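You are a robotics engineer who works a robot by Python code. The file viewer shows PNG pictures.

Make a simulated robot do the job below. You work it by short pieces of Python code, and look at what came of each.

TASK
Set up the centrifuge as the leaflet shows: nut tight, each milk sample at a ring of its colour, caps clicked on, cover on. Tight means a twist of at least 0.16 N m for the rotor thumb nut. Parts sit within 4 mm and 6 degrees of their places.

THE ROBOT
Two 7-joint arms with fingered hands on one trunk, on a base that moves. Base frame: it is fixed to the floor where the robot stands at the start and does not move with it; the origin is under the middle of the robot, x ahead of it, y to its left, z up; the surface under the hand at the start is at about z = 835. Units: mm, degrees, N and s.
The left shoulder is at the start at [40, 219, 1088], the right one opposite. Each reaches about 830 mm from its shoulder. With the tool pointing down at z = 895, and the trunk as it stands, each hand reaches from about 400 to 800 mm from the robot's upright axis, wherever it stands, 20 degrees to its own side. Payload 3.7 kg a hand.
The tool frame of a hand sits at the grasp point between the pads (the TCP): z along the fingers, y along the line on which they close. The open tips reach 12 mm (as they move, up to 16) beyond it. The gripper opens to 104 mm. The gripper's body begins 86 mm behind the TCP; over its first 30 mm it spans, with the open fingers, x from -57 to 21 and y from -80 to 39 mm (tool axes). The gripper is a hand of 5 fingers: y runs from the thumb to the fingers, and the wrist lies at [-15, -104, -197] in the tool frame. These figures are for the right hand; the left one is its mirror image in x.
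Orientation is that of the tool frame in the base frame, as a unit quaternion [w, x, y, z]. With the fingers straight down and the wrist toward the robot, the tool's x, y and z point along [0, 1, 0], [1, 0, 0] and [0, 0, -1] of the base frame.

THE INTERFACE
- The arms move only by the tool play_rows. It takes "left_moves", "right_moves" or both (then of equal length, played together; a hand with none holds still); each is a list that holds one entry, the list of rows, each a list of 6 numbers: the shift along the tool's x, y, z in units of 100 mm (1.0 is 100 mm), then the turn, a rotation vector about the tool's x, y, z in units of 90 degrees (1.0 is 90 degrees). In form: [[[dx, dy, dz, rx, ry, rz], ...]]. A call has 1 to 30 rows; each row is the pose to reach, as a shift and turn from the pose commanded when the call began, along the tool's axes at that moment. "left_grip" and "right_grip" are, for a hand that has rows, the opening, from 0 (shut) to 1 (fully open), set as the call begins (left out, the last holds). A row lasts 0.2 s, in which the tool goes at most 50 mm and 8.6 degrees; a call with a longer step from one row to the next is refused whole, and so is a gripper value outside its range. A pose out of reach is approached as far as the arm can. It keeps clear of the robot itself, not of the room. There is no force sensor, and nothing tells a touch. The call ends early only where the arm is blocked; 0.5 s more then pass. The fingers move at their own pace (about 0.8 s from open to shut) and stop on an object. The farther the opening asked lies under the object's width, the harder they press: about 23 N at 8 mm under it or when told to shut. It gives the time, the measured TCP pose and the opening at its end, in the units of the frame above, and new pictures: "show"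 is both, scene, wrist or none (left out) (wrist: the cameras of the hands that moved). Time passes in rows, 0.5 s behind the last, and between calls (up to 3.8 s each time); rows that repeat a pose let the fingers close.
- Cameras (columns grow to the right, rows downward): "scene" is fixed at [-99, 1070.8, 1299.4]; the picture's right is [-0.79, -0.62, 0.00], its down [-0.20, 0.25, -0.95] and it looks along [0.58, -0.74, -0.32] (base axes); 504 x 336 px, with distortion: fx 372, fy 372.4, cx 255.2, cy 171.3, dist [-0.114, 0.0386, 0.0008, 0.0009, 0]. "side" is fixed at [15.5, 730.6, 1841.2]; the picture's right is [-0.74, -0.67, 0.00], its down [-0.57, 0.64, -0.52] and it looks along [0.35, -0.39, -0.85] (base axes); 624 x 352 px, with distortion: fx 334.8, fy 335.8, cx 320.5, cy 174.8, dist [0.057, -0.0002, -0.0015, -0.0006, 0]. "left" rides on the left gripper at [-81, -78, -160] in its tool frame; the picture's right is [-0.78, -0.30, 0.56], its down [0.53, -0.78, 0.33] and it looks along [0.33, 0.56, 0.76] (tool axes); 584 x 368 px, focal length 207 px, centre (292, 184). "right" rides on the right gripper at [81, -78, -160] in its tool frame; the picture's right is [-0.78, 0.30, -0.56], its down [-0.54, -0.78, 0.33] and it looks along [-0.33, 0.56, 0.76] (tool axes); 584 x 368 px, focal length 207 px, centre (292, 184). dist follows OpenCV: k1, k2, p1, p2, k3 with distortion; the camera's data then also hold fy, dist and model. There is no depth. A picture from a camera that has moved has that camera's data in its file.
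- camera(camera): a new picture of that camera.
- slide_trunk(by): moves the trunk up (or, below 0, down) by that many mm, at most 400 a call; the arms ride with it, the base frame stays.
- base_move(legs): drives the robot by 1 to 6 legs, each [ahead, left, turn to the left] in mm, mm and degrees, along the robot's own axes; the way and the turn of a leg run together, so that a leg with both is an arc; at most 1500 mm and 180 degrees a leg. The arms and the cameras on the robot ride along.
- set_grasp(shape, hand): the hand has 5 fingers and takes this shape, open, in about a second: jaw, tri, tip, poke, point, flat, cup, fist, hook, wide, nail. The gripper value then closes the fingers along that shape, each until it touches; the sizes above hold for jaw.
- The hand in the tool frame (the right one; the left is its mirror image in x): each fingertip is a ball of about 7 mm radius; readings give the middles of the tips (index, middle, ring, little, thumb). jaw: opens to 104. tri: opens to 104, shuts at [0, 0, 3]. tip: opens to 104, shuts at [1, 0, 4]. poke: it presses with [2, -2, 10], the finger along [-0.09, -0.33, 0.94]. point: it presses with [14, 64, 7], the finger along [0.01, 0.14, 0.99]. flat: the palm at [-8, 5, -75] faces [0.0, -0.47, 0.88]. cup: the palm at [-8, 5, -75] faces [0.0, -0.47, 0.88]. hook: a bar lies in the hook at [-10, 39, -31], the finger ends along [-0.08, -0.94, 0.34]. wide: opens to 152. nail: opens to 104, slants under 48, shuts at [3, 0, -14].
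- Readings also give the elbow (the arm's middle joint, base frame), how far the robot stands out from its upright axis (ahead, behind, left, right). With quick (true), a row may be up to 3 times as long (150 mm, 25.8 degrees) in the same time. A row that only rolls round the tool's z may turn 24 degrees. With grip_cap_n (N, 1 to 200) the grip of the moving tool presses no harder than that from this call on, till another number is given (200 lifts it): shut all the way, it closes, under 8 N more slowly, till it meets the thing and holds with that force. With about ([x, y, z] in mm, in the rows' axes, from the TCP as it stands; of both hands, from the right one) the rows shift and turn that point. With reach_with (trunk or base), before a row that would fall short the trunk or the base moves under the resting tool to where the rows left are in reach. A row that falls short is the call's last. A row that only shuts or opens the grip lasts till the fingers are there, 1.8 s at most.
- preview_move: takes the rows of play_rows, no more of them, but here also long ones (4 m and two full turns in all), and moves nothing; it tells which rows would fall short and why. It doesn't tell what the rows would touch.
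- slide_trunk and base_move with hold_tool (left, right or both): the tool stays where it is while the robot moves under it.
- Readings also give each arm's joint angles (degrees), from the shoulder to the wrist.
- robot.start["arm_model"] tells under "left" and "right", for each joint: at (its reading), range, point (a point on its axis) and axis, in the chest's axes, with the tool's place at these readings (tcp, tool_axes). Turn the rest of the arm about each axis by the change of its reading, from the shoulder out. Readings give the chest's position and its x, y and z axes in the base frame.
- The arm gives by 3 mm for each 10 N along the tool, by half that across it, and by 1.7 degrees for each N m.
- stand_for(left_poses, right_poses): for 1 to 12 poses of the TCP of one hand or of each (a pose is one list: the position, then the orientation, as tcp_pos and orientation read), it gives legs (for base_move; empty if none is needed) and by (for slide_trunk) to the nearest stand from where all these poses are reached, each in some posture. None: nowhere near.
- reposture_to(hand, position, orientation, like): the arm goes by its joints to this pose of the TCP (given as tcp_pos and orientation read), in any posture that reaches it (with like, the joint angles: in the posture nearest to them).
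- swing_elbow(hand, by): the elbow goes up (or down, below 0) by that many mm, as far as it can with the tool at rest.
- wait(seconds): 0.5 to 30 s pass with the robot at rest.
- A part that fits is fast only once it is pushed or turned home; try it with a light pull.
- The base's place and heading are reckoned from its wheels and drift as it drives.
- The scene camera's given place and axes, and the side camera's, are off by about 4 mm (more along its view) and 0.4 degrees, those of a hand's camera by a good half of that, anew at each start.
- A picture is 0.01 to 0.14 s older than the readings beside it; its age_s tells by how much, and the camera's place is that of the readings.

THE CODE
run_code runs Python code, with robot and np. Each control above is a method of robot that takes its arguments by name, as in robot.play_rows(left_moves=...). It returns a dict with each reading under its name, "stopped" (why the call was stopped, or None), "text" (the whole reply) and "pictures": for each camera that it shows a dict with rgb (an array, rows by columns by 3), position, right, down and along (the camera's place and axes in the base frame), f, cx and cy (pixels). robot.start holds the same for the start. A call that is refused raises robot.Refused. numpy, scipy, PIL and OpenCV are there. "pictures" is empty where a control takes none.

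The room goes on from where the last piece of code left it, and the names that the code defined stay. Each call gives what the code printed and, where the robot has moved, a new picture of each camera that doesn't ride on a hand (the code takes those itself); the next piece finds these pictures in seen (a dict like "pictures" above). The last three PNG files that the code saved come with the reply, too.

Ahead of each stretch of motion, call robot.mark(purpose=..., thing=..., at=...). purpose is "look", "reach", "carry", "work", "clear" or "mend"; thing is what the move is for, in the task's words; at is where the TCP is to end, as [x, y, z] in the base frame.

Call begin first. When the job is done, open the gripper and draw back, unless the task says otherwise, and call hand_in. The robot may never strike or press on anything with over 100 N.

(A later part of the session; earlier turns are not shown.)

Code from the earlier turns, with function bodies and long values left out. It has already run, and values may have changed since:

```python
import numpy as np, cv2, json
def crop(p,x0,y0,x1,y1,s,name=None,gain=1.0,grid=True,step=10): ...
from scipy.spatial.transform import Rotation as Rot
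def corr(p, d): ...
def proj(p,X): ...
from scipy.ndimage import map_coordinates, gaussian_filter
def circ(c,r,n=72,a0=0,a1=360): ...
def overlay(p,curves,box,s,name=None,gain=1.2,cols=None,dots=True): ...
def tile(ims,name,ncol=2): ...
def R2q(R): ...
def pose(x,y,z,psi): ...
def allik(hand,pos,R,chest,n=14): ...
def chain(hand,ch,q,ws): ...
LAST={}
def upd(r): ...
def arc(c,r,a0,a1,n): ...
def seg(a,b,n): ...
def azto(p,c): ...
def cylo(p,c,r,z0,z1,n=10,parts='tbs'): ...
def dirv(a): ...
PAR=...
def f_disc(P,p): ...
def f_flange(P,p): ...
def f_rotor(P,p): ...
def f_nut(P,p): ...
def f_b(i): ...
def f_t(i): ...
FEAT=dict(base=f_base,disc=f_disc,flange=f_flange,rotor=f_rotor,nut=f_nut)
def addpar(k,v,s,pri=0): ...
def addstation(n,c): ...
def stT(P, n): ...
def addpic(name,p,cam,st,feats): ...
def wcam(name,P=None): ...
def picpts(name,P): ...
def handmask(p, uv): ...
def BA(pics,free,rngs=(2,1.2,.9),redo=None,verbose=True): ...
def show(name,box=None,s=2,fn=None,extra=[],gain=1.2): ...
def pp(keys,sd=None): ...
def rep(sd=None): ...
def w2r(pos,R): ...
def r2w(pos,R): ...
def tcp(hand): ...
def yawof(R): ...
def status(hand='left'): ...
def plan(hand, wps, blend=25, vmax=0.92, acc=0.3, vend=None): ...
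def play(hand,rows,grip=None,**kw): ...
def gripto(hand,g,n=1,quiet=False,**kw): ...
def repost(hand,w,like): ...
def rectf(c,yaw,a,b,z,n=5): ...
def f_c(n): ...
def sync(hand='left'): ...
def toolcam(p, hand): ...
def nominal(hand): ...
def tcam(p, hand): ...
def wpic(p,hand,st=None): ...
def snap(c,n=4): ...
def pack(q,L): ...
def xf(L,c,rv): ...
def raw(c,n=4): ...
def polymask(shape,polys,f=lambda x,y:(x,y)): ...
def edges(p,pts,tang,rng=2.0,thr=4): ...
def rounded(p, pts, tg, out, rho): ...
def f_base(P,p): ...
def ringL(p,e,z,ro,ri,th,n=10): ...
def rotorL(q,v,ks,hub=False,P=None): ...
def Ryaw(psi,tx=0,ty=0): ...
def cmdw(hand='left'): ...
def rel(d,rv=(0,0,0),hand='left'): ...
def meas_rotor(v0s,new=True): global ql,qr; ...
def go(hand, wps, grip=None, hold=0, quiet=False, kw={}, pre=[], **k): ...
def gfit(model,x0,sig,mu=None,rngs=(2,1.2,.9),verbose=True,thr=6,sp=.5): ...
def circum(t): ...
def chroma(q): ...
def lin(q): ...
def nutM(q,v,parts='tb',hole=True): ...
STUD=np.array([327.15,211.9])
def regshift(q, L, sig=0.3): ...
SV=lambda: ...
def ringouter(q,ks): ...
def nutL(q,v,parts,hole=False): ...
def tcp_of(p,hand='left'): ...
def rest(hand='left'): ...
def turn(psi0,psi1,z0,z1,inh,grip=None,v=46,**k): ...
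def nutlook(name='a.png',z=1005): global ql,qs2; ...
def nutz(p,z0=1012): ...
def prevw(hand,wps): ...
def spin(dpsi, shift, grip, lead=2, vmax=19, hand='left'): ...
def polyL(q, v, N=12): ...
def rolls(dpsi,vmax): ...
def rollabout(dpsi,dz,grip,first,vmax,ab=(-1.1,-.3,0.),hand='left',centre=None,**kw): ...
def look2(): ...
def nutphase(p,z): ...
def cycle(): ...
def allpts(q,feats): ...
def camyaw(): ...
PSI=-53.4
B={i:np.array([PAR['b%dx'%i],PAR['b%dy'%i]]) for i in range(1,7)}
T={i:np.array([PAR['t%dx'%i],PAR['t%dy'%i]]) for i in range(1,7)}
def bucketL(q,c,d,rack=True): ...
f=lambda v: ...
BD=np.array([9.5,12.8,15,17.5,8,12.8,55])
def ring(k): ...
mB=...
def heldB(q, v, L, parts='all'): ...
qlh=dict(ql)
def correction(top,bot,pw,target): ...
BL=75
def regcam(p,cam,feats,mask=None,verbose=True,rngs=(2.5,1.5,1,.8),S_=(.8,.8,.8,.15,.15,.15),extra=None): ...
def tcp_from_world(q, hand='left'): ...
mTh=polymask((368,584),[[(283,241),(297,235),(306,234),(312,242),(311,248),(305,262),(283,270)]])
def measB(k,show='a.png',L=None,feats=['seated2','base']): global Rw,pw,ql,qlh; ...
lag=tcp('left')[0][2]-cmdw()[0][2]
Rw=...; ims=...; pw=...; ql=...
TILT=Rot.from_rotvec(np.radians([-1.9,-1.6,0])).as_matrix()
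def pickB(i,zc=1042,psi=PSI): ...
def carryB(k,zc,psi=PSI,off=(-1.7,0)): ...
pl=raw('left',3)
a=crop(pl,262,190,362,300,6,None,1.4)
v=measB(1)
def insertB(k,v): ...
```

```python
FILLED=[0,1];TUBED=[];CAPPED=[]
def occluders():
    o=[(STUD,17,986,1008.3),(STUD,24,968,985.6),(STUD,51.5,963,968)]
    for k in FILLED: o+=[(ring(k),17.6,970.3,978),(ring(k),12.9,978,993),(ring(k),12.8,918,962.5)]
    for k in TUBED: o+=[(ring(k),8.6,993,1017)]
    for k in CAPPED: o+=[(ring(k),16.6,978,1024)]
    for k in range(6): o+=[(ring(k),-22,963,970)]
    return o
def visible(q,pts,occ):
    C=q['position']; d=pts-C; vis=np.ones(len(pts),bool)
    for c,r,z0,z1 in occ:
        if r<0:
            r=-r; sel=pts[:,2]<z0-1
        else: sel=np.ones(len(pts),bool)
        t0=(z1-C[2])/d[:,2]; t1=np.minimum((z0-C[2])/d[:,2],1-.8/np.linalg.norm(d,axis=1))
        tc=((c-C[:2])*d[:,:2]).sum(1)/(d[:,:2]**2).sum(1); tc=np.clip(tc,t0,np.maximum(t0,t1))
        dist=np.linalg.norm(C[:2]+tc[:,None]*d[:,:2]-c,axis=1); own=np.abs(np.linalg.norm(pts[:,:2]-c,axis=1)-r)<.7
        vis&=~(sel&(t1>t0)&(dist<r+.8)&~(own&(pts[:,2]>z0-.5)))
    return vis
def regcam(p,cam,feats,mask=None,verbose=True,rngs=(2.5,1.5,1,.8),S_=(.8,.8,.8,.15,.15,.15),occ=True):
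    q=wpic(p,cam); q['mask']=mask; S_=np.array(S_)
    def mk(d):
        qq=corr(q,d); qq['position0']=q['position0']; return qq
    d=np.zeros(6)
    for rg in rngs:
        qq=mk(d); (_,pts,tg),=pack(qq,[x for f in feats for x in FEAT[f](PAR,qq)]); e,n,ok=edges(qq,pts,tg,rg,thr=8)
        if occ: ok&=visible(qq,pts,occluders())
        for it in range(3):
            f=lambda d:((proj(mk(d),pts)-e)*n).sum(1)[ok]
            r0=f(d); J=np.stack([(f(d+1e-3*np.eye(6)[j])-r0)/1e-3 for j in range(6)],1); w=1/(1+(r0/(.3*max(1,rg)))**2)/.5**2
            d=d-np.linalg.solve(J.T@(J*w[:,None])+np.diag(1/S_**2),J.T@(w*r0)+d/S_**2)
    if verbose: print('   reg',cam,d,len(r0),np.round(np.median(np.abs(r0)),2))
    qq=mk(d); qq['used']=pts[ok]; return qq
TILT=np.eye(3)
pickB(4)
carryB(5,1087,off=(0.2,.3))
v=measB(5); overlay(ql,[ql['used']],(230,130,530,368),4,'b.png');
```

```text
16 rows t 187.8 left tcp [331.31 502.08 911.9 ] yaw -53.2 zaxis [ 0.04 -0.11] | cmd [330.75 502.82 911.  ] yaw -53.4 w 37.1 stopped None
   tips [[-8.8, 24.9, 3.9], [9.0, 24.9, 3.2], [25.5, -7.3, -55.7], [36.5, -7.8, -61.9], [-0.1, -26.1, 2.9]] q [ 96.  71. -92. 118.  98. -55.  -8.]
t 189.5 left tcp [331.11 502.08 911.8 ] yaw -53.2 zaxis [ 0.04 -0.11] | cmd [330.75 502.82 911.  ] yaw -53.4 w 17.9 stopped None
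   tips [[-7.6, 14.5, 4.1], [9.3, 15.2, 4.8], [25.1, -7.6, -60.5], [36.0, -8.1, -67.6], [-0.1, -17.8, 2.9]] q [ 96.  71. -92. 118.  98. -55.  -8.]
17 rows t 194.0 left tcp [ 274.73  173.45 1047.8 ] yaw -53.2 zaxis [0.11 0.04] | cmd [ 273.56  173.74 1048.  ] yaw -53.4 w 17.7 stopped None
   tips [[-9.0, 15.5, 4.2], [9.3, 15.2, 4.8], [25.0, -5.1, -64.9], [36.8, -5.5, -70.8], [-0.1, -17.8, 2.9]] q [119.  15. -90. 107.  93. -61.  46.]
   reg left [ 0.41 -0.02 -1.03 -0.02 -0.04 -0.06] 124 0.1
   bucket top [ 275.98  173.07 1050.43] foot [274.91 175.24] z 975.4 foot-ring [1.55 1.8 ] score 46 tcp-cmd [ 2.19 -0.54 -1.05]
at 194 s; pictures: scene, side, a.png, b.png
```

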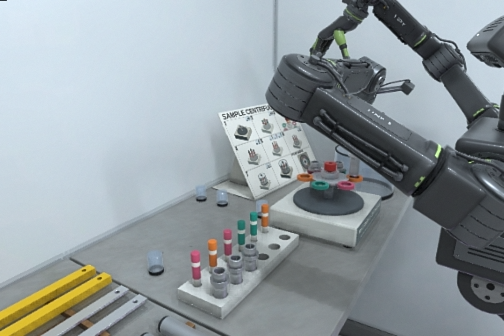

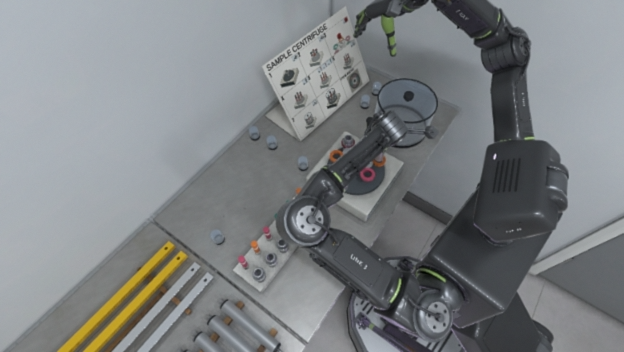

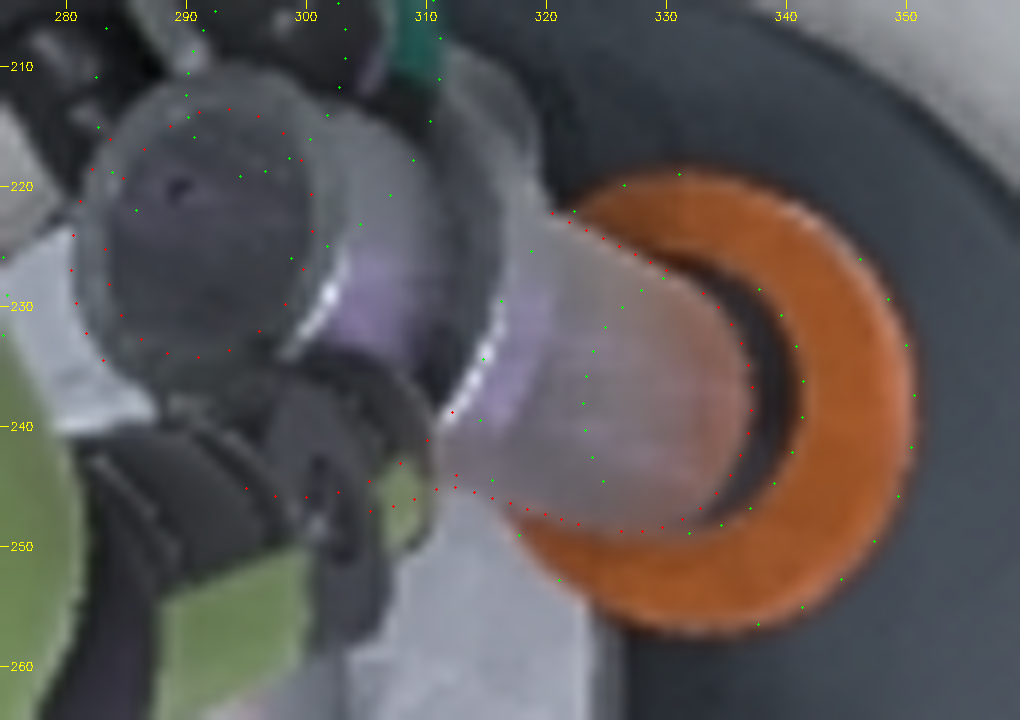

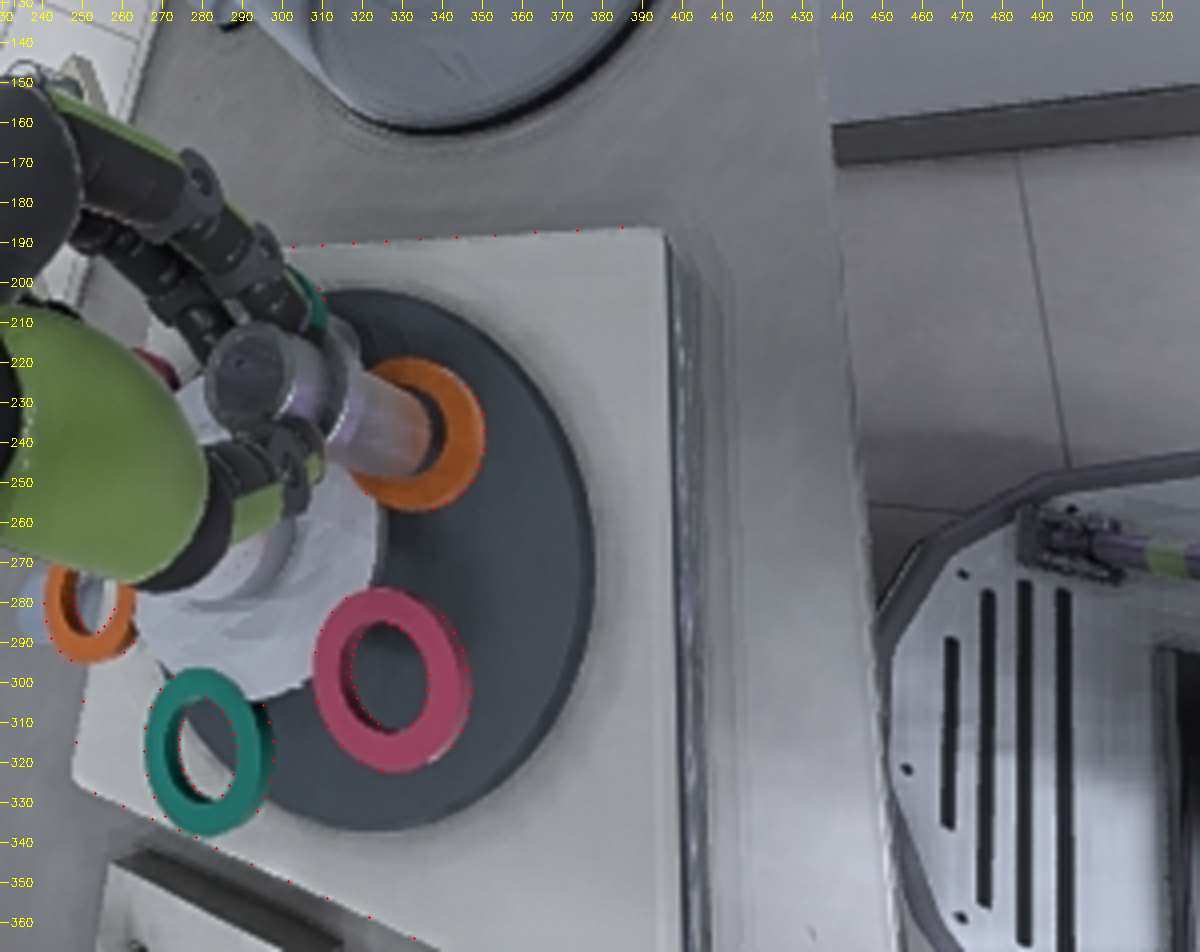

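```python
ok=insertB(5,v)
if ok:
    FILLED.append(5)
    pickB(3)
    carryB(2,1072,off=(-.3,.3))
    v=measB(2)
```

```text
corr [-2.57  0.27  0.  ] [-1.66 -0.82 -0.  ]
6 rows t 195.5 left tcp [ 271.93  174.65 1033.3 ] yaw -53.2 zaxis [ 0.54 -1.63] | cmd [ 270.99  174.02 1033.57] yaw -53.4 w 17.7 stopped None
   tips [[-8.0, 15.0, 4.3], [9.3, 15.2, 4.8], [25.1, -4.1, -65.5], [36.8, -5.5, -70.8], [-0.1, -17.8, 2.9]] q [118.  16. -91. 110.  90. -59.  49.]
   reg left [-0.07 -0.59 -0.17  0.02 -0.1  -0.07] 114 0.11
   lag -0.1
5 rows t 196.9 left tcp [271.33 174.85 989.6 ] yaw -53.3 zaxis [ 0.68 -1.7 ] | cmd [270.99 174.02 989.3 ] yaw -53.4 w 17.7 stopped None
   tips [[-8.0, 15.0, 4.3], [9.3, 15.2, 4.8], [25.1, -4.1, -65.5], [36.8, -5.5, -70.8], [1.2, -17.4, 3.2]] q [115.  16. -95. 113.  82. -55.  54.]
18 rows t 202.3 left tcp [325.97 554.49 910.1 ] yaw -53.2 zaxis [-0.07 -0.14] | cmd [324.91 554.59 911.  ] yaw -53.4 w 36.9 stopped None
   tips [[-8.9, 25.3, 4.6], [9.6, 24.9, 4.4], [25.4, -6.6, -56.3], [37.1, -7.9, -62.1], [0.1, -26.4, 2.7]] q [ 97.  78. -94. 115. 104. -57. -20.]
t 203.8 left tcp [325.57 554.09 911.6 ] yaw -53.3 zaxis [ 0.18 -0.18] | cmd [324.91 554.59 911.  ] yaw -53.4 w 18.3 stopped None
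   tips [[-9.3, 14.1, 4.7], [9.2, 18.5, 4.5], [25.4, -7.0, -57.7], [36.3, -8.1, -65.1], [-0.5, -18.2, 2.7]] q [ 97.  78. -94. 115. 104. -56. -20.]
16 rows t 208.1 left tcp [ 381.42  251.62 1050.  ] yaw -53.2 zaxis [-0.11 -0.04] | cmd [ 380.06  251.32 1048.  ] yaw -53.4 w 16.6 stopped None
   tips [[-8.1, 11.4, 2.7], [9.3, 15.2, 4.2], [24.7, -3.9, -65.6], [36.7, -6.4, -71.0], [1.4, -17.9, 3.4]] q [113.  25. -92.  94. 100. -61.  20.]
   reg left [-0.77 -0.88  1.37  0.09  0.06 -0.01] 141 0.18
   bucket top [ 382.13  251.09 1052.28] foot [382.18 257.44] z 977.3 foot-ring [1.82 6.42] score 32 tcp-cmd [ 1.78 -0.43  1.01]
at 208 s; pictures: scene, side, ins.png, a.png
```

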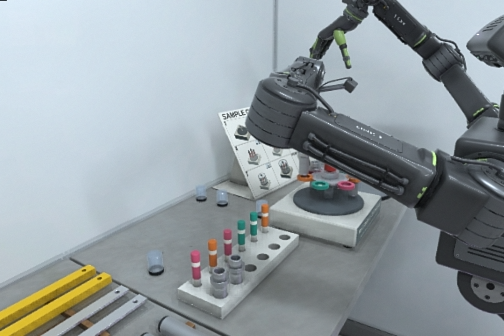

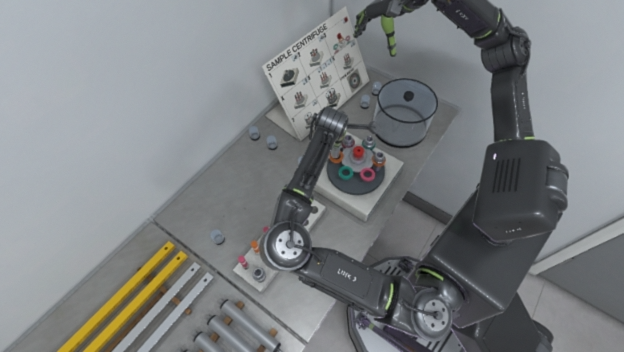

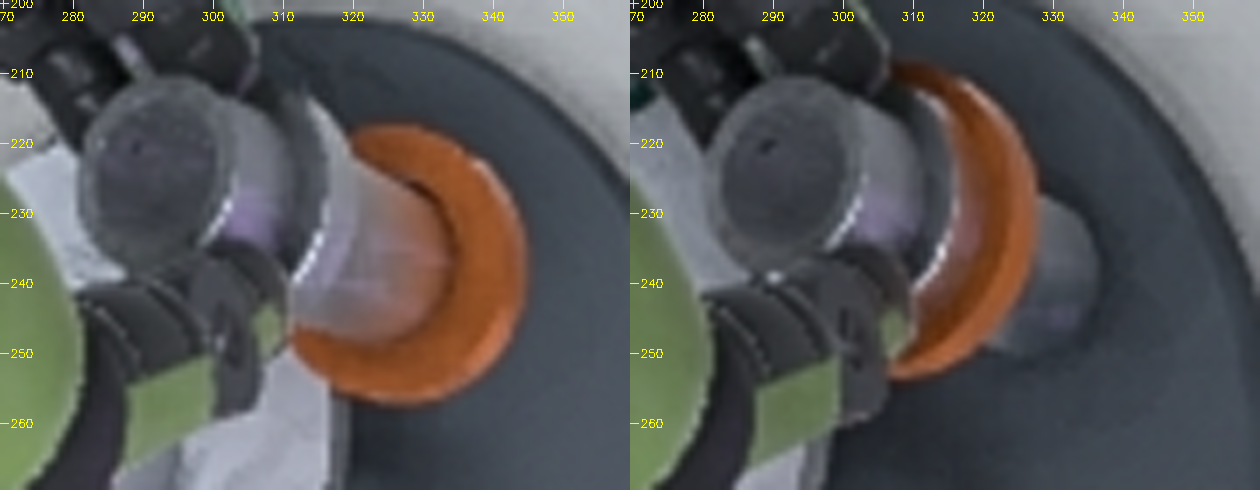

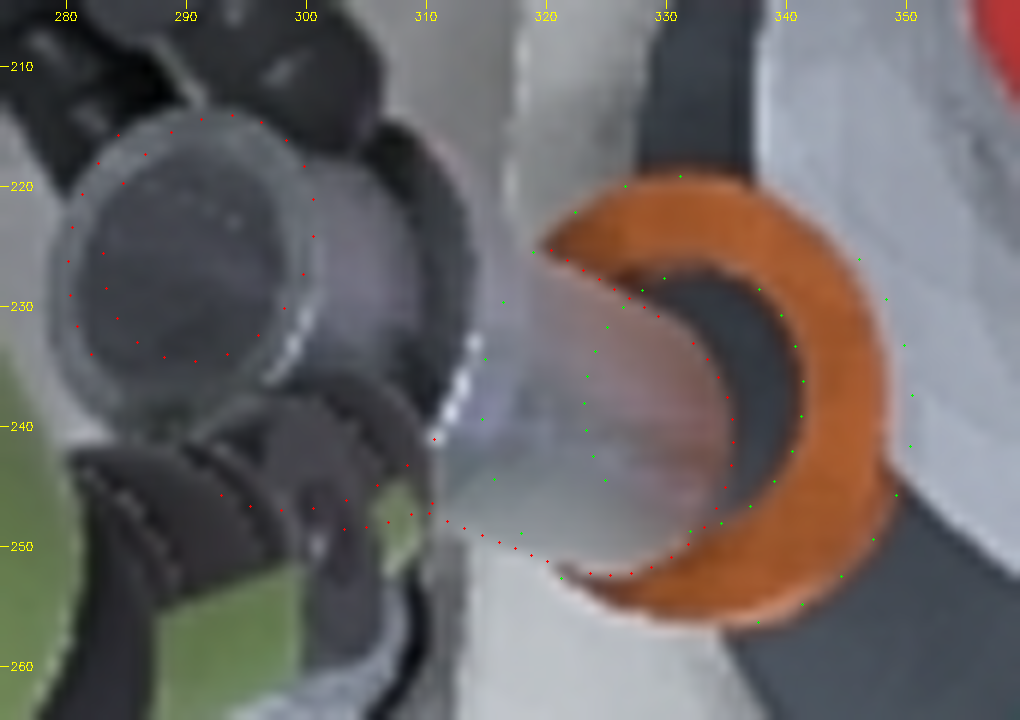

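```python
def gradscore(q,pts,tg):
    im=q['rgb'].astype(np.float32); u=proj(q,pts); t=proj(q,pts+.05*tg)-u; t/=np.linalg.norm(t,axis=1,keepdims=True); n=np.stack([t[:,1],-t[:,0]],1)
    a=u+.8*n;b=u-.8*n
    f=lambda x:np.stack([map_coordinates(im[...,k],[x[:,1],x[:,0]],order=1,mode='nearest') for k in range(3)],-1)
    return f(a),f(b)
def findtop(q,c0,R=5):
    best=None
    for dx in np.arange(-R,R+.1,.7):
        for dy in np.arange(-R,R+.1,.7):
            c=np.array(c0)+[dx,dy,0]; a,b=gradscore(q,*arc(c,BD[0],0,360,32)); d=(a-b).mean(1)
            s=abs(np.mean(np.clip(d,-15,15)))
            if best is None or s>best[0]: best=(s,c)
    return best[1]
def measB(k,show='a.png',L=None,feats=['seated2','base']):
    global ql,qlh,pw,Rw
    L=L or BL
    pl=raw('left',5); ql=regcam(pl,'left',feats,mB); pw,Rw=tcp_from_world(ql); qlh=dict(ql);qlh['mask']=mTh
    top=findtop(ql,pw+[0,0,3.2]); best=None
    for ox in(-4,0,4):
        for oy in(-4,0,4):
            v=gfit(lambda v:heldB(qlh,v,L),[*top,top[0]+ox,top[1]+oy],[1,1,.7,5,5],rngs=(2,1.2,.9),verbose=False)
            if best is None or gfit.score>best[0]: best=(gfit.score,v)
    v=best[1]; print('   bucket top',v[:3],'foot',v[3:5],'z %.1f'%(v[2]-L),'foot-ring',v[3:5]-ring(k),'score',best[0],'tcp-cmd',pw-cmdw()[0])
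    if show: overlay(ql,[heldB(ql,v,L)[0][1],ql['used']],(275,205,360,265),12,show,1.4)
    measB.score=best[0]
    return v
v=measB(2)
```

```text
reg left [-0.77 -0.91  1.37  0.08  0.06 -0.02] 142 0.18
   bucket top [ 383.77  254.1  1052.52] foot [382.04 256.82] z 977.5 foot-ring [1.69 5.79] score 46 tcp-cmd [ 1.78 -0.42  1.01]
at 208 s; pictures: a.png
```

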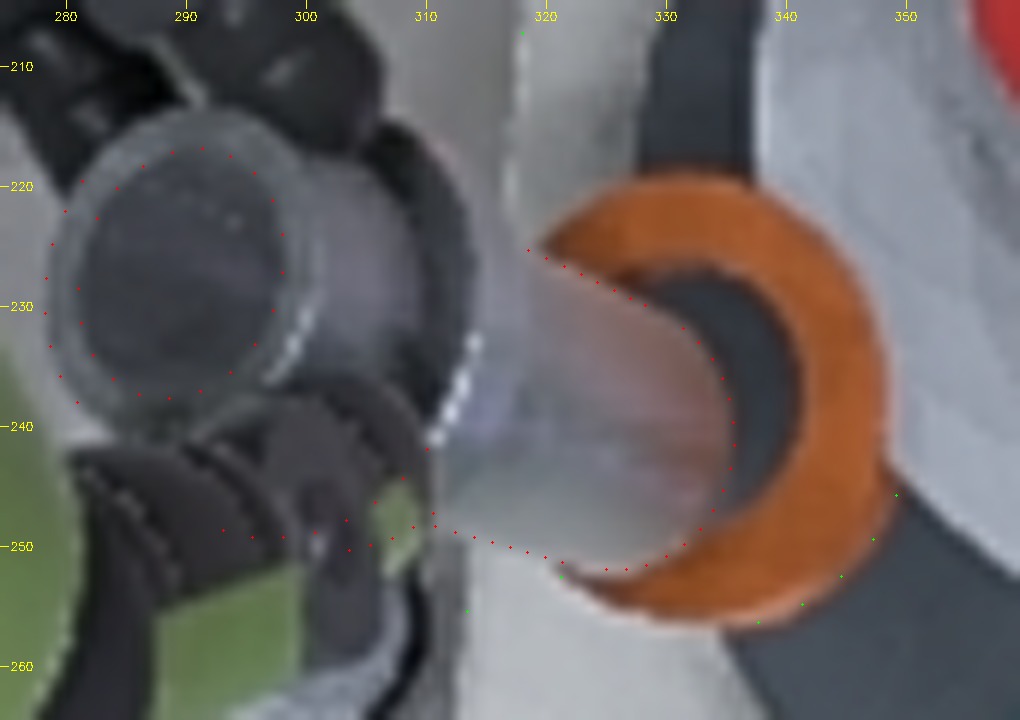

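```python
ok=insertB(2,v)
if ok:
    FILLED.append(2)
    pickB(2,zc=1030)
    carryB(4,1075,off=(-1.,-.3))
    v=measB(4)
```

```text
corr [-3.33 -3.2   0.  ] [-2.07 -1.32 -0.  ]
7 rows t 209.8 left tcp [ 377.71  247.83 1031.1 ] yaw -53.3 zaxis [ 1.44 -1.81] | cmd [ 376.73  248.12 1031.48] yaw -53.4 w 16.6 stopped None
   tips [[-8.1, 11.4, 2.7], [9.3, 15.2, 4.2], [24.7, -3.9, -65.6], [36.7, -6.4, -71.0], [1.4, -17.9, 3.4]] q [112.  26. -92.  98.  96. -58.  23.]
   reg left [-0.84 -0.8   1.55  0.07  0.13 -0.06] 137 0.19
   lag -0.4
5 rows t 211.3 left tcp [378.32 248.63 989.8 ] yaw -53.2 zaxis [ 1.37 -1.96] | cmd [376.73 248.12 989.3 ] yaw -53.4 w 16.6 stopped None
   tips [[-8.1, 11.4, 2.7], [9.3, 15.2, 4.2], [24.7, -3.9, -65.6], [36.7, -6.4, -71.0], [1.4, -17.9, 3.4]] q [109.  27. -96. 101.  91. -53.  26.]
17 rows t 216.5 left tcp [318.73 606.5  910.4 ] yaw -53.2 zaxis [ 0.18 -0.18] | cmd [319.06 606.21 911.  ] yaw -53.4 w 37.0 stopped None
   tips [[-9.7, 25.3, 4.0], [8.9, 25.0, 4.5], [25.4, -6.6, -55.9], [36.3, -8.1, -62.8], [0.0, -26.0, 3.1]] q [ 96.  84. -93. 111. 110. -60. -30.]
t 217.8 left tcp [318.93 606.6  910.6 ] yaw -53.2 zaxis [ 0.18 -0.18] | cmd [319.06 606.21 911.  ] yaw -53.4 w 20.7 stopped None
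   tips [[-7.7, 17.2, 4.2], [9.0, 17.1, 4.2], [24.3, -7.0, -56.7], [35.5, -7.7, -62.5], [-0.6, -16.1, 2.5]] q [ 96.  84. -93. 111. 110. -60. -30.]
17 rows t 221.7 left tcp [ 265.9   235.76 1050.4 ] yaw -53.2 zaxis [-0.14  0.07] | cmd [ 265.52  238.87 1048.  ] yaw -53.4 w 19.3 stopped None
   tips [[-8.8, 15.4, 4.5], [8.6, 15.2, 3.5], [24.9, -4.9, -64.6], [36.7, -5.6, -71.1], [-0.7, -15.2, 2.1]] q [121.  26. -91. 116.  97. -61.  43.]
   reg left [-0.34 -0.15 -0.11 -0.01 -0.09 -0.07] 63 0.11
   bucket top [ 268.51  233.78 1052.49] foot [267.34 236.87] z 977.5 foot-ring [ 0.82 -2.3 ] score 52 tcp-cmd [ 1.94 -3.85  1.04]
at 222 s; pictures: scene, side, ins.png, a.png
```

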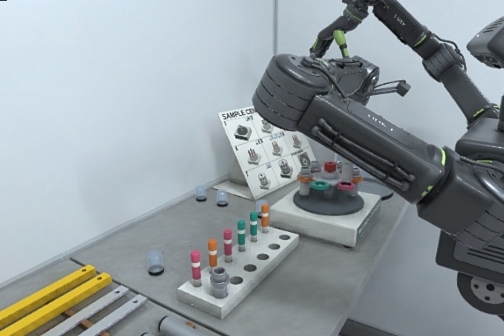

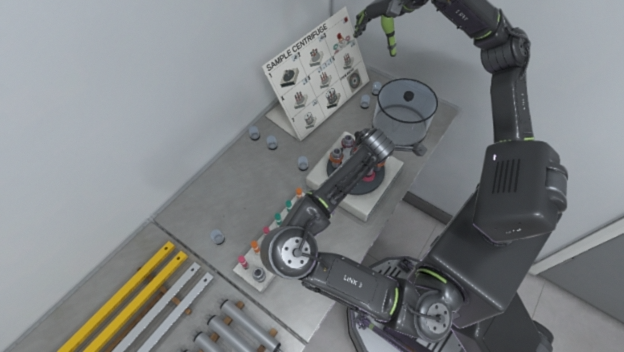

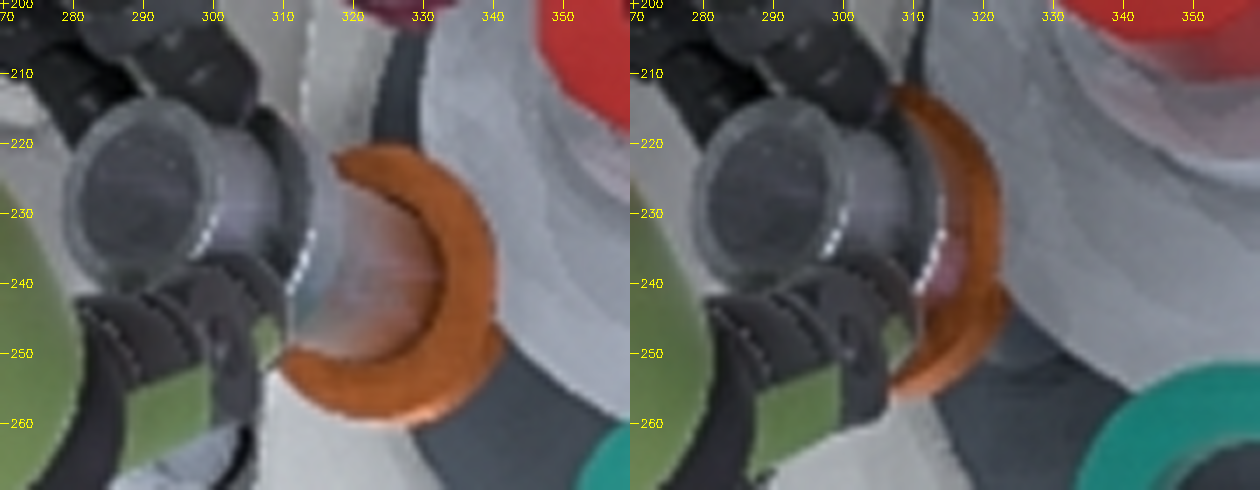

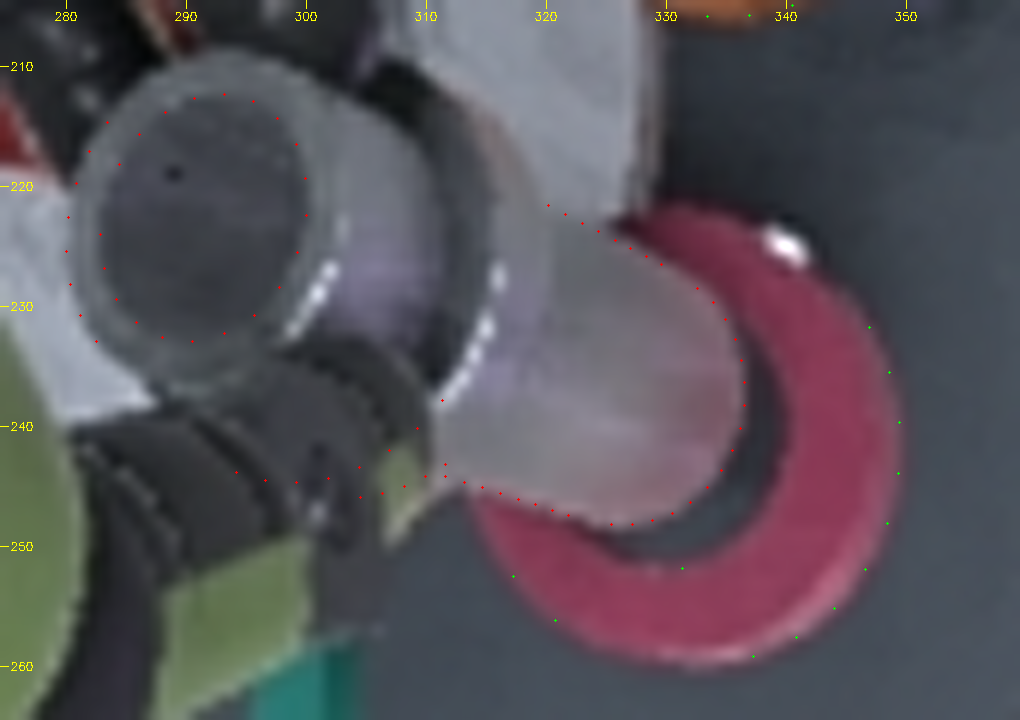

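```python
rest(); v=measB(4)
```

```text
at rest [ 267.03  234.95 1048.58] yaw -53.4 minus cmd [ 1.52 -3.92  0.58]
   reg left [-0.37 -0.16 -0.11 -0.01 -0.09 -0.06] 63 0.12
   bucket top [ 268.51  233.79 1052.54] foot [267.32 236.71] z 977.5 foot-ring [ 0.8  -2.46] score 51 tcp-cmd [ 1.96 -3.85  1.06]
at 222 s; pictures: a.png
```

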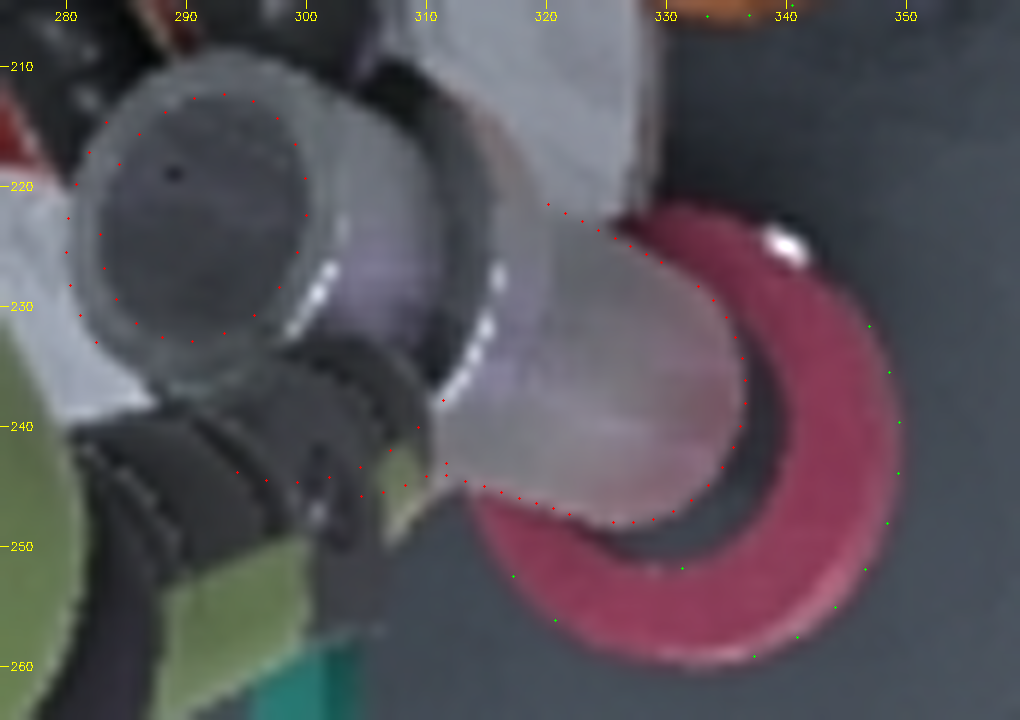

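```python
print(LAST['chest position'])
TYP=np.array([1.4,-.6,.2])
def approachB(k,v):
    d,rv=correction(v[:3],[v[3],v[4],v[2]-BL],pw,ring(k)); dev=(pw-cmdw()[0])-TYP
    h=v[2]-dev[2]-BL-970
    d[:2]+=dev[:2]; print('   corr',d,rv,'dev',dev)
    go('left',[(rel(d+[0,0,-(h-3.5)],rv),3.5)],acc=.12)
approachB(4,v)
print(LAST['chest position'])
v=measB(4)
```

```text
[-99.2, 282.6, 1085.1]
   corr [-1.38  1.99  0.  ] [-2.23 -0.91 -0.  ] dev [ 0.56 -3.25  0.86]
5 rows t 224.0 left tcp [ 264.71  239.46 1045.8 ] yaw -53.2 zaxis [ 0.79 -2.03] | cmd [ 264.14  240.86 1044.81] yaw -53.4 w 17.4 stopped None
   tips [[-8.8, 15.4, 4.5], [8.6, 15.2, 3.5], [25.3, -4.1, -64.9], [36.7, -5.6, -71.1], [-0.6, -15.8, 3.1]] q [120.  29. -91. 118.  94. -59.  44.]
[-99.1, 282.8, 1085.1]
   reg left [ 0.07 -0.2   0.87  0.04  0.    0.02] 60 0.1
   bucket top [ 266.64  238.18 1048.63] foot [267.98 237.44] z 973.6 foot-ring [ 1.47 -1.73] score 54 tcp-cmd [ 2.12 -1.67  0.36]
at 224 s; pictures: scene, side, a.png
```

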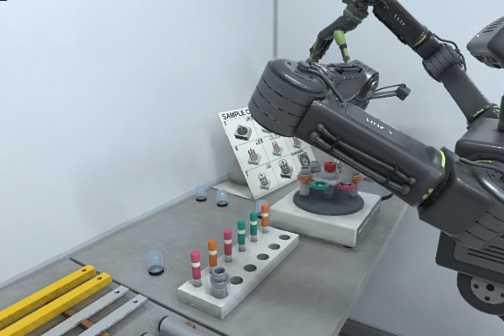

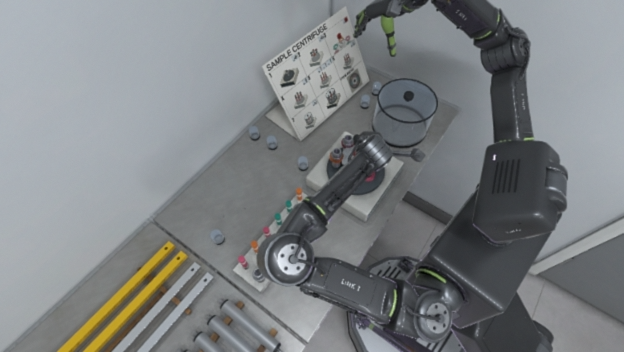

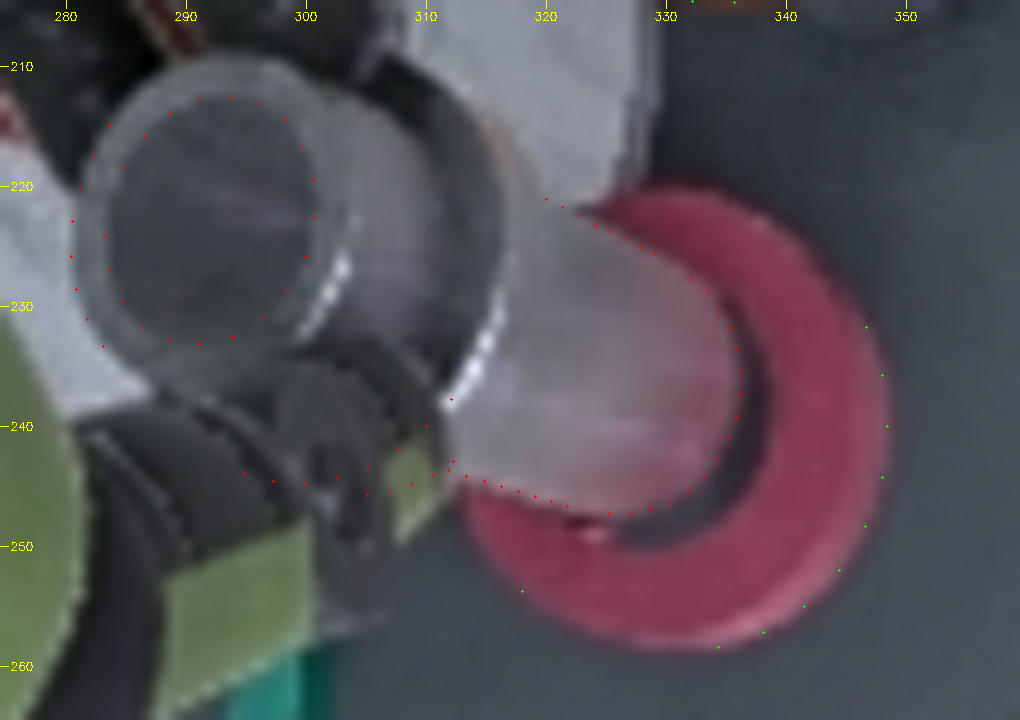

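```python
def insertB(k,v,f=.5):
    d,rv=correction(v[:3],[v[3],v[4],v[2]-BL],pw,ring(k)); dev=(pw-cmdw()[0])-TYP; d[:2]+=f*dev[:2]; print('   corr',d,rv,'dev',dev)
    h=v[2]-f*dev[2]-BL-970
    go('left',[(rel(d+[0,0,-max(h-2.5,.5)],rv),3.),(rel(d+[0,0,-h-9],rv),4.5)],acc=.12,blend=1.5)
    pl=raw('left',3); q=regcam(pl,'left',['seated2','base'],mB); p2,_=tcp_from_world(q)
    lag=.5*(tcp('left')[0][2]+p2[2])-cmdw()[0][2]; print('   lag %.1f'%lag)
    ims=[crop(q,270,200,360,270,7,None,1.4)]; ok=lag<1.7
    if ok:
        c=cmdw()[0]
        go('left',[(rel([0,0,996-c[2]]),15),(rel([0,0,989.3-c[2]]),5)],acc=.15,blend=0)
        pl=raw('left',3); ims+=[crop(pl,270,200,360,270,7,None,1.4)]
    tile(ims,'ins.png'); return ok
def carryB(k,zc,psi=PSI,off=(-1.7,0)):
    g=ring(k); robot.mark(purpose='carry',thing='bucket',at=[*map(float,g),990.])
    c,R=cmdw(); R1=TILT@Ryaw(psi); g=g+off
    go('left',[([c[0],c[1],940,R],14),[c[0],c[1],zc,R],[*g,zc,R1],[*g,1062,R1],([*g,1048,R1],6)],blend=[0,70,18,0],acc=.22)
ok=insertB(4,v,.4)
if ok:
    FILLED.append(4)
    pickB(1,zc=1030)
    TILT=Rot.from_rotvec(np.radians([-1.5,-.8,0])).as_matrix()
    carryB(3,1075,off=(-2.,.3))
    v=measB(3)
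```

```text
corr [0.1  0.59 0.  ] [0.57 1.03 0.  ] dev [ 0.72 -1.07  0.16]
5 rows t 225.2 left tcp [ 264.41  240.86 1032.  ] yaw -53.2 zaxis [-0.22 -1.52] | cmd [ 264.25  241.46 1032.25] yaw -53.4 w 17.4 stopped None
   tips [[-8.8, 15.4, 4.5], [8.6, 15.2, 3.5], [25.3, -4.1, -64.9], [36.7, -5.6, -71.1], [-0.6, -15.8, 3.1]] q [119.  28. -92. 119.  94. -58.  45.]
   reg left [ 0.43 -0.3   1.46  0.08  0.05 -0.01] 44 0.11
   lag -0.0
5 rows t 226.5 left tcp [265.61 240.66 990.1 ] yaw -53.2 zaxis [-0.33 -1.56] | cmd [264.25 241.46 989.3 ] yaw -53.4 w 17.9 stopped None
   tips [[-8.8, 15.4, 4.5], [8.6, 15.2, 3.5], [25.3, -4.1, -64.9], [36.7, -5.6, -71.1], [-0.7, -15.8, 2.7]] q [116.  28. -96. 122.  85. -55.  49.]
18 rows t 231.3 left tcp [313.09 658.   911.3 ] yaw -53.1 zaxis [-0.04 -0.25] | cmd [313.11 657.81 911.  ] yaw -53.4 w 35.6 stopped None
   tips [[-9.0, 25.4, 4.0], [8.7, 24.5, 3.8], [25.5, -7.2, -55.3], [36.3, -8.3, -62.3], [0.3, -25.6, 3.0]] q [ 97.  88. -93. 104. 115. -64. -41.]
t 232.4 left tcp [313.59 658.1  911.3 ] yaw -53.1 zaxis [ 0.11 -0.33] | cmd [313.11 657.81 911.  ] yaw -53.4 w 18.1 stopped None
   tips [[-8.6, 15.2, 4.0], [8.0, 17.6, 3.8], [24.6, -6.8, -55.3], [36.9, -8.4, -62.0], [0.1, -19.5, 3.2]] q [ 97.  88. -93. 104. 115. -64. -41.]
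19 rows t 236.6 left tcp [ 318.75  278.9  1048.2 ] yaw -53.3 zaxis [ 0.94 -1.38] | cmd [ 318.02  278.26 1048.  ] yaw -53.4 w 16.6 stopped None
   tips [[-8.6, 16.0, 4.2], [9.4, 13.6, 3.7], [25.6, -4.5, -64.8], [37.3, -6.0, -69.4], [-1.4, -17.1, 3.5]] q [114.  34. -87. 111.  96. -63.  30.]
   reg left [ 0.09 -0.8   0.51  0.02  0.1  -0.06] 77 0.13
   bucket top [ 319.43  275.72 1051.24] foot [315.44 274.31] z 976.2 foot-ring [-4.58 -3.65] score 54 tcp-cmd [ 2.68 -1.27 -0.32]
at 237 s; pictures: scene, side, ins.png, a.png
```

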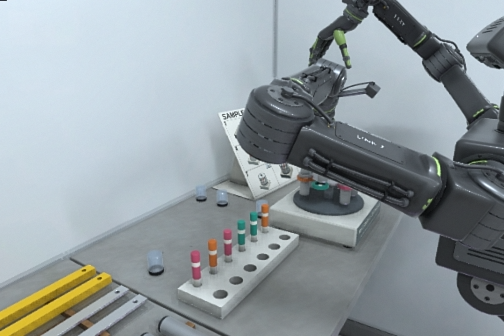

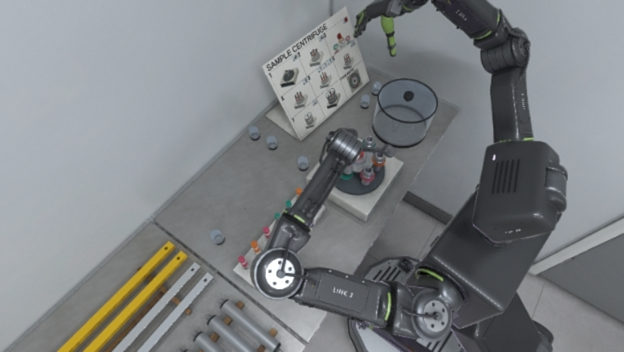

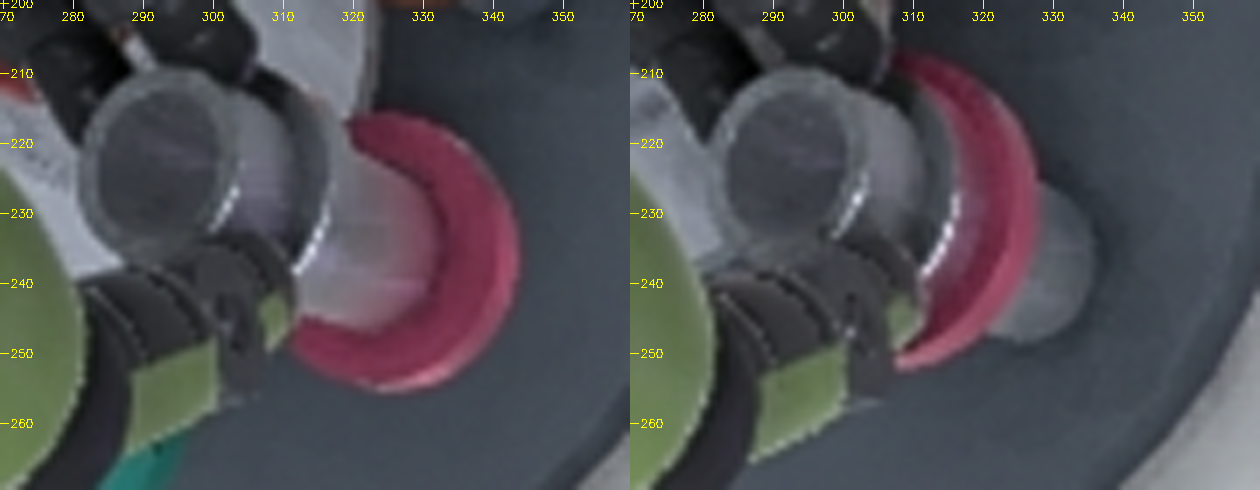

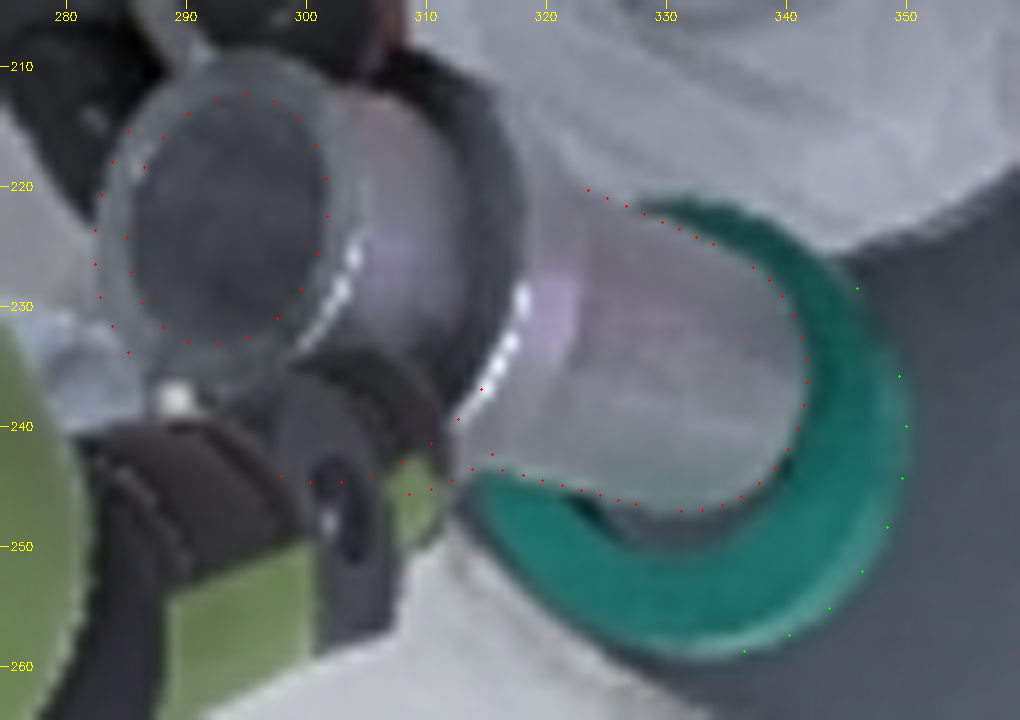

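```python
ok=insertB(3,v,.3)
def pickT(i,zc=1035,psi=PSI,close=True):
    robot.mark(purpose='reach',thing='milk sample',at=[*map(float,T[i]),928.])
    c,R=cmdw(); g=T[i]+[-.5,-.4]
    go('left',[[c[0],c[1],zc,R],[*g,zc,psi],[*g,952,psi],([*g,928,psi],12)],grip=.30,pre=[[0,0,-.7],[0,0,0]],blend=[18,55,0])
if ok:
    FILLED.append(3)
    pickT(6)
    pl=raw('left',4); q=wpic(pl,'left')
    overlay(q,[allpts(q,['t6','t5'])],(252,180,372,320),7,'a.png',1.4)
    qr=regcam(raw('right',3),'right',['seated2','base'])
    overlay(qr,[circ([*ring(k),993],9.5,24) for k in range(6)],(0,170,200,368),5,'b.png',1.3)
```

```text
corr [1.16 2.11 0.  ] [ 1.07 -3.05  0.  ] dev [ 1.28 -0.67 -0.52]
9 rows t 239.0 left tcp [ 319.65  279.4  1033.3 ] yaw -53.4 zaxis [ 3.62 -0.37] | cmd [ 319.17  280.37 1032.6 ] yaw -53.5 w 16.2 stopped None
   tips [[-9.1, 15.2, 4.6], [9.4, 13.6, 3.7], [25.6, -4.5, -64.8], [37.3, -6.0, -69.4], [-1.5, -18.3, 2.2]] q [113.  34. -89. 114.  91. -62.  32.]
   reg left [-0.45 -1.2   1.28  0.03  0.04 -0.07] 72 0.18
   lag 0.0
5 rows t 240.3 left tcp [319.45 279.2  989.8 ] yaw -53.4 zaxis [ 3.62 -0.37] | cmd [319.17 280.37 989.3 ] yaw -53.5 w 15.9 stopped None
   tips [[-9.1, 15.2, 4.6], [9.4, 13.6, 3.7], [25.6, -4.5, -64.8], [37.3, -6.0, -69.4], [-1.0, -16.4, 2.8]] q [110.  35. -93. 118.  84. -58.  36.]
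12 rows t 244.0 left tcp [399.8 406.9 928.5] yaw -53.3 zaxis [ 0.07 -0.22] | cmd [397.95 406.16 928.  ] yaw -53.4 w 32.3 stopped None
   tips [[-8.2, 22.8, 4.5], [8.9, 22.8, 3.6], [24.6, -6.4, -55.3], [36.1, -8.0, -61.7], [-0.1, -24.0, 2.6]] q [ 97.  50. -92. 104.  94. -55.   2.]
   reg right [ 0.2  -0.03 -0.28 -0.11 -0.05 -0.05] 116 0.18
at 244 s; pictures: scene, side, ins.png, a.png, b.png
```

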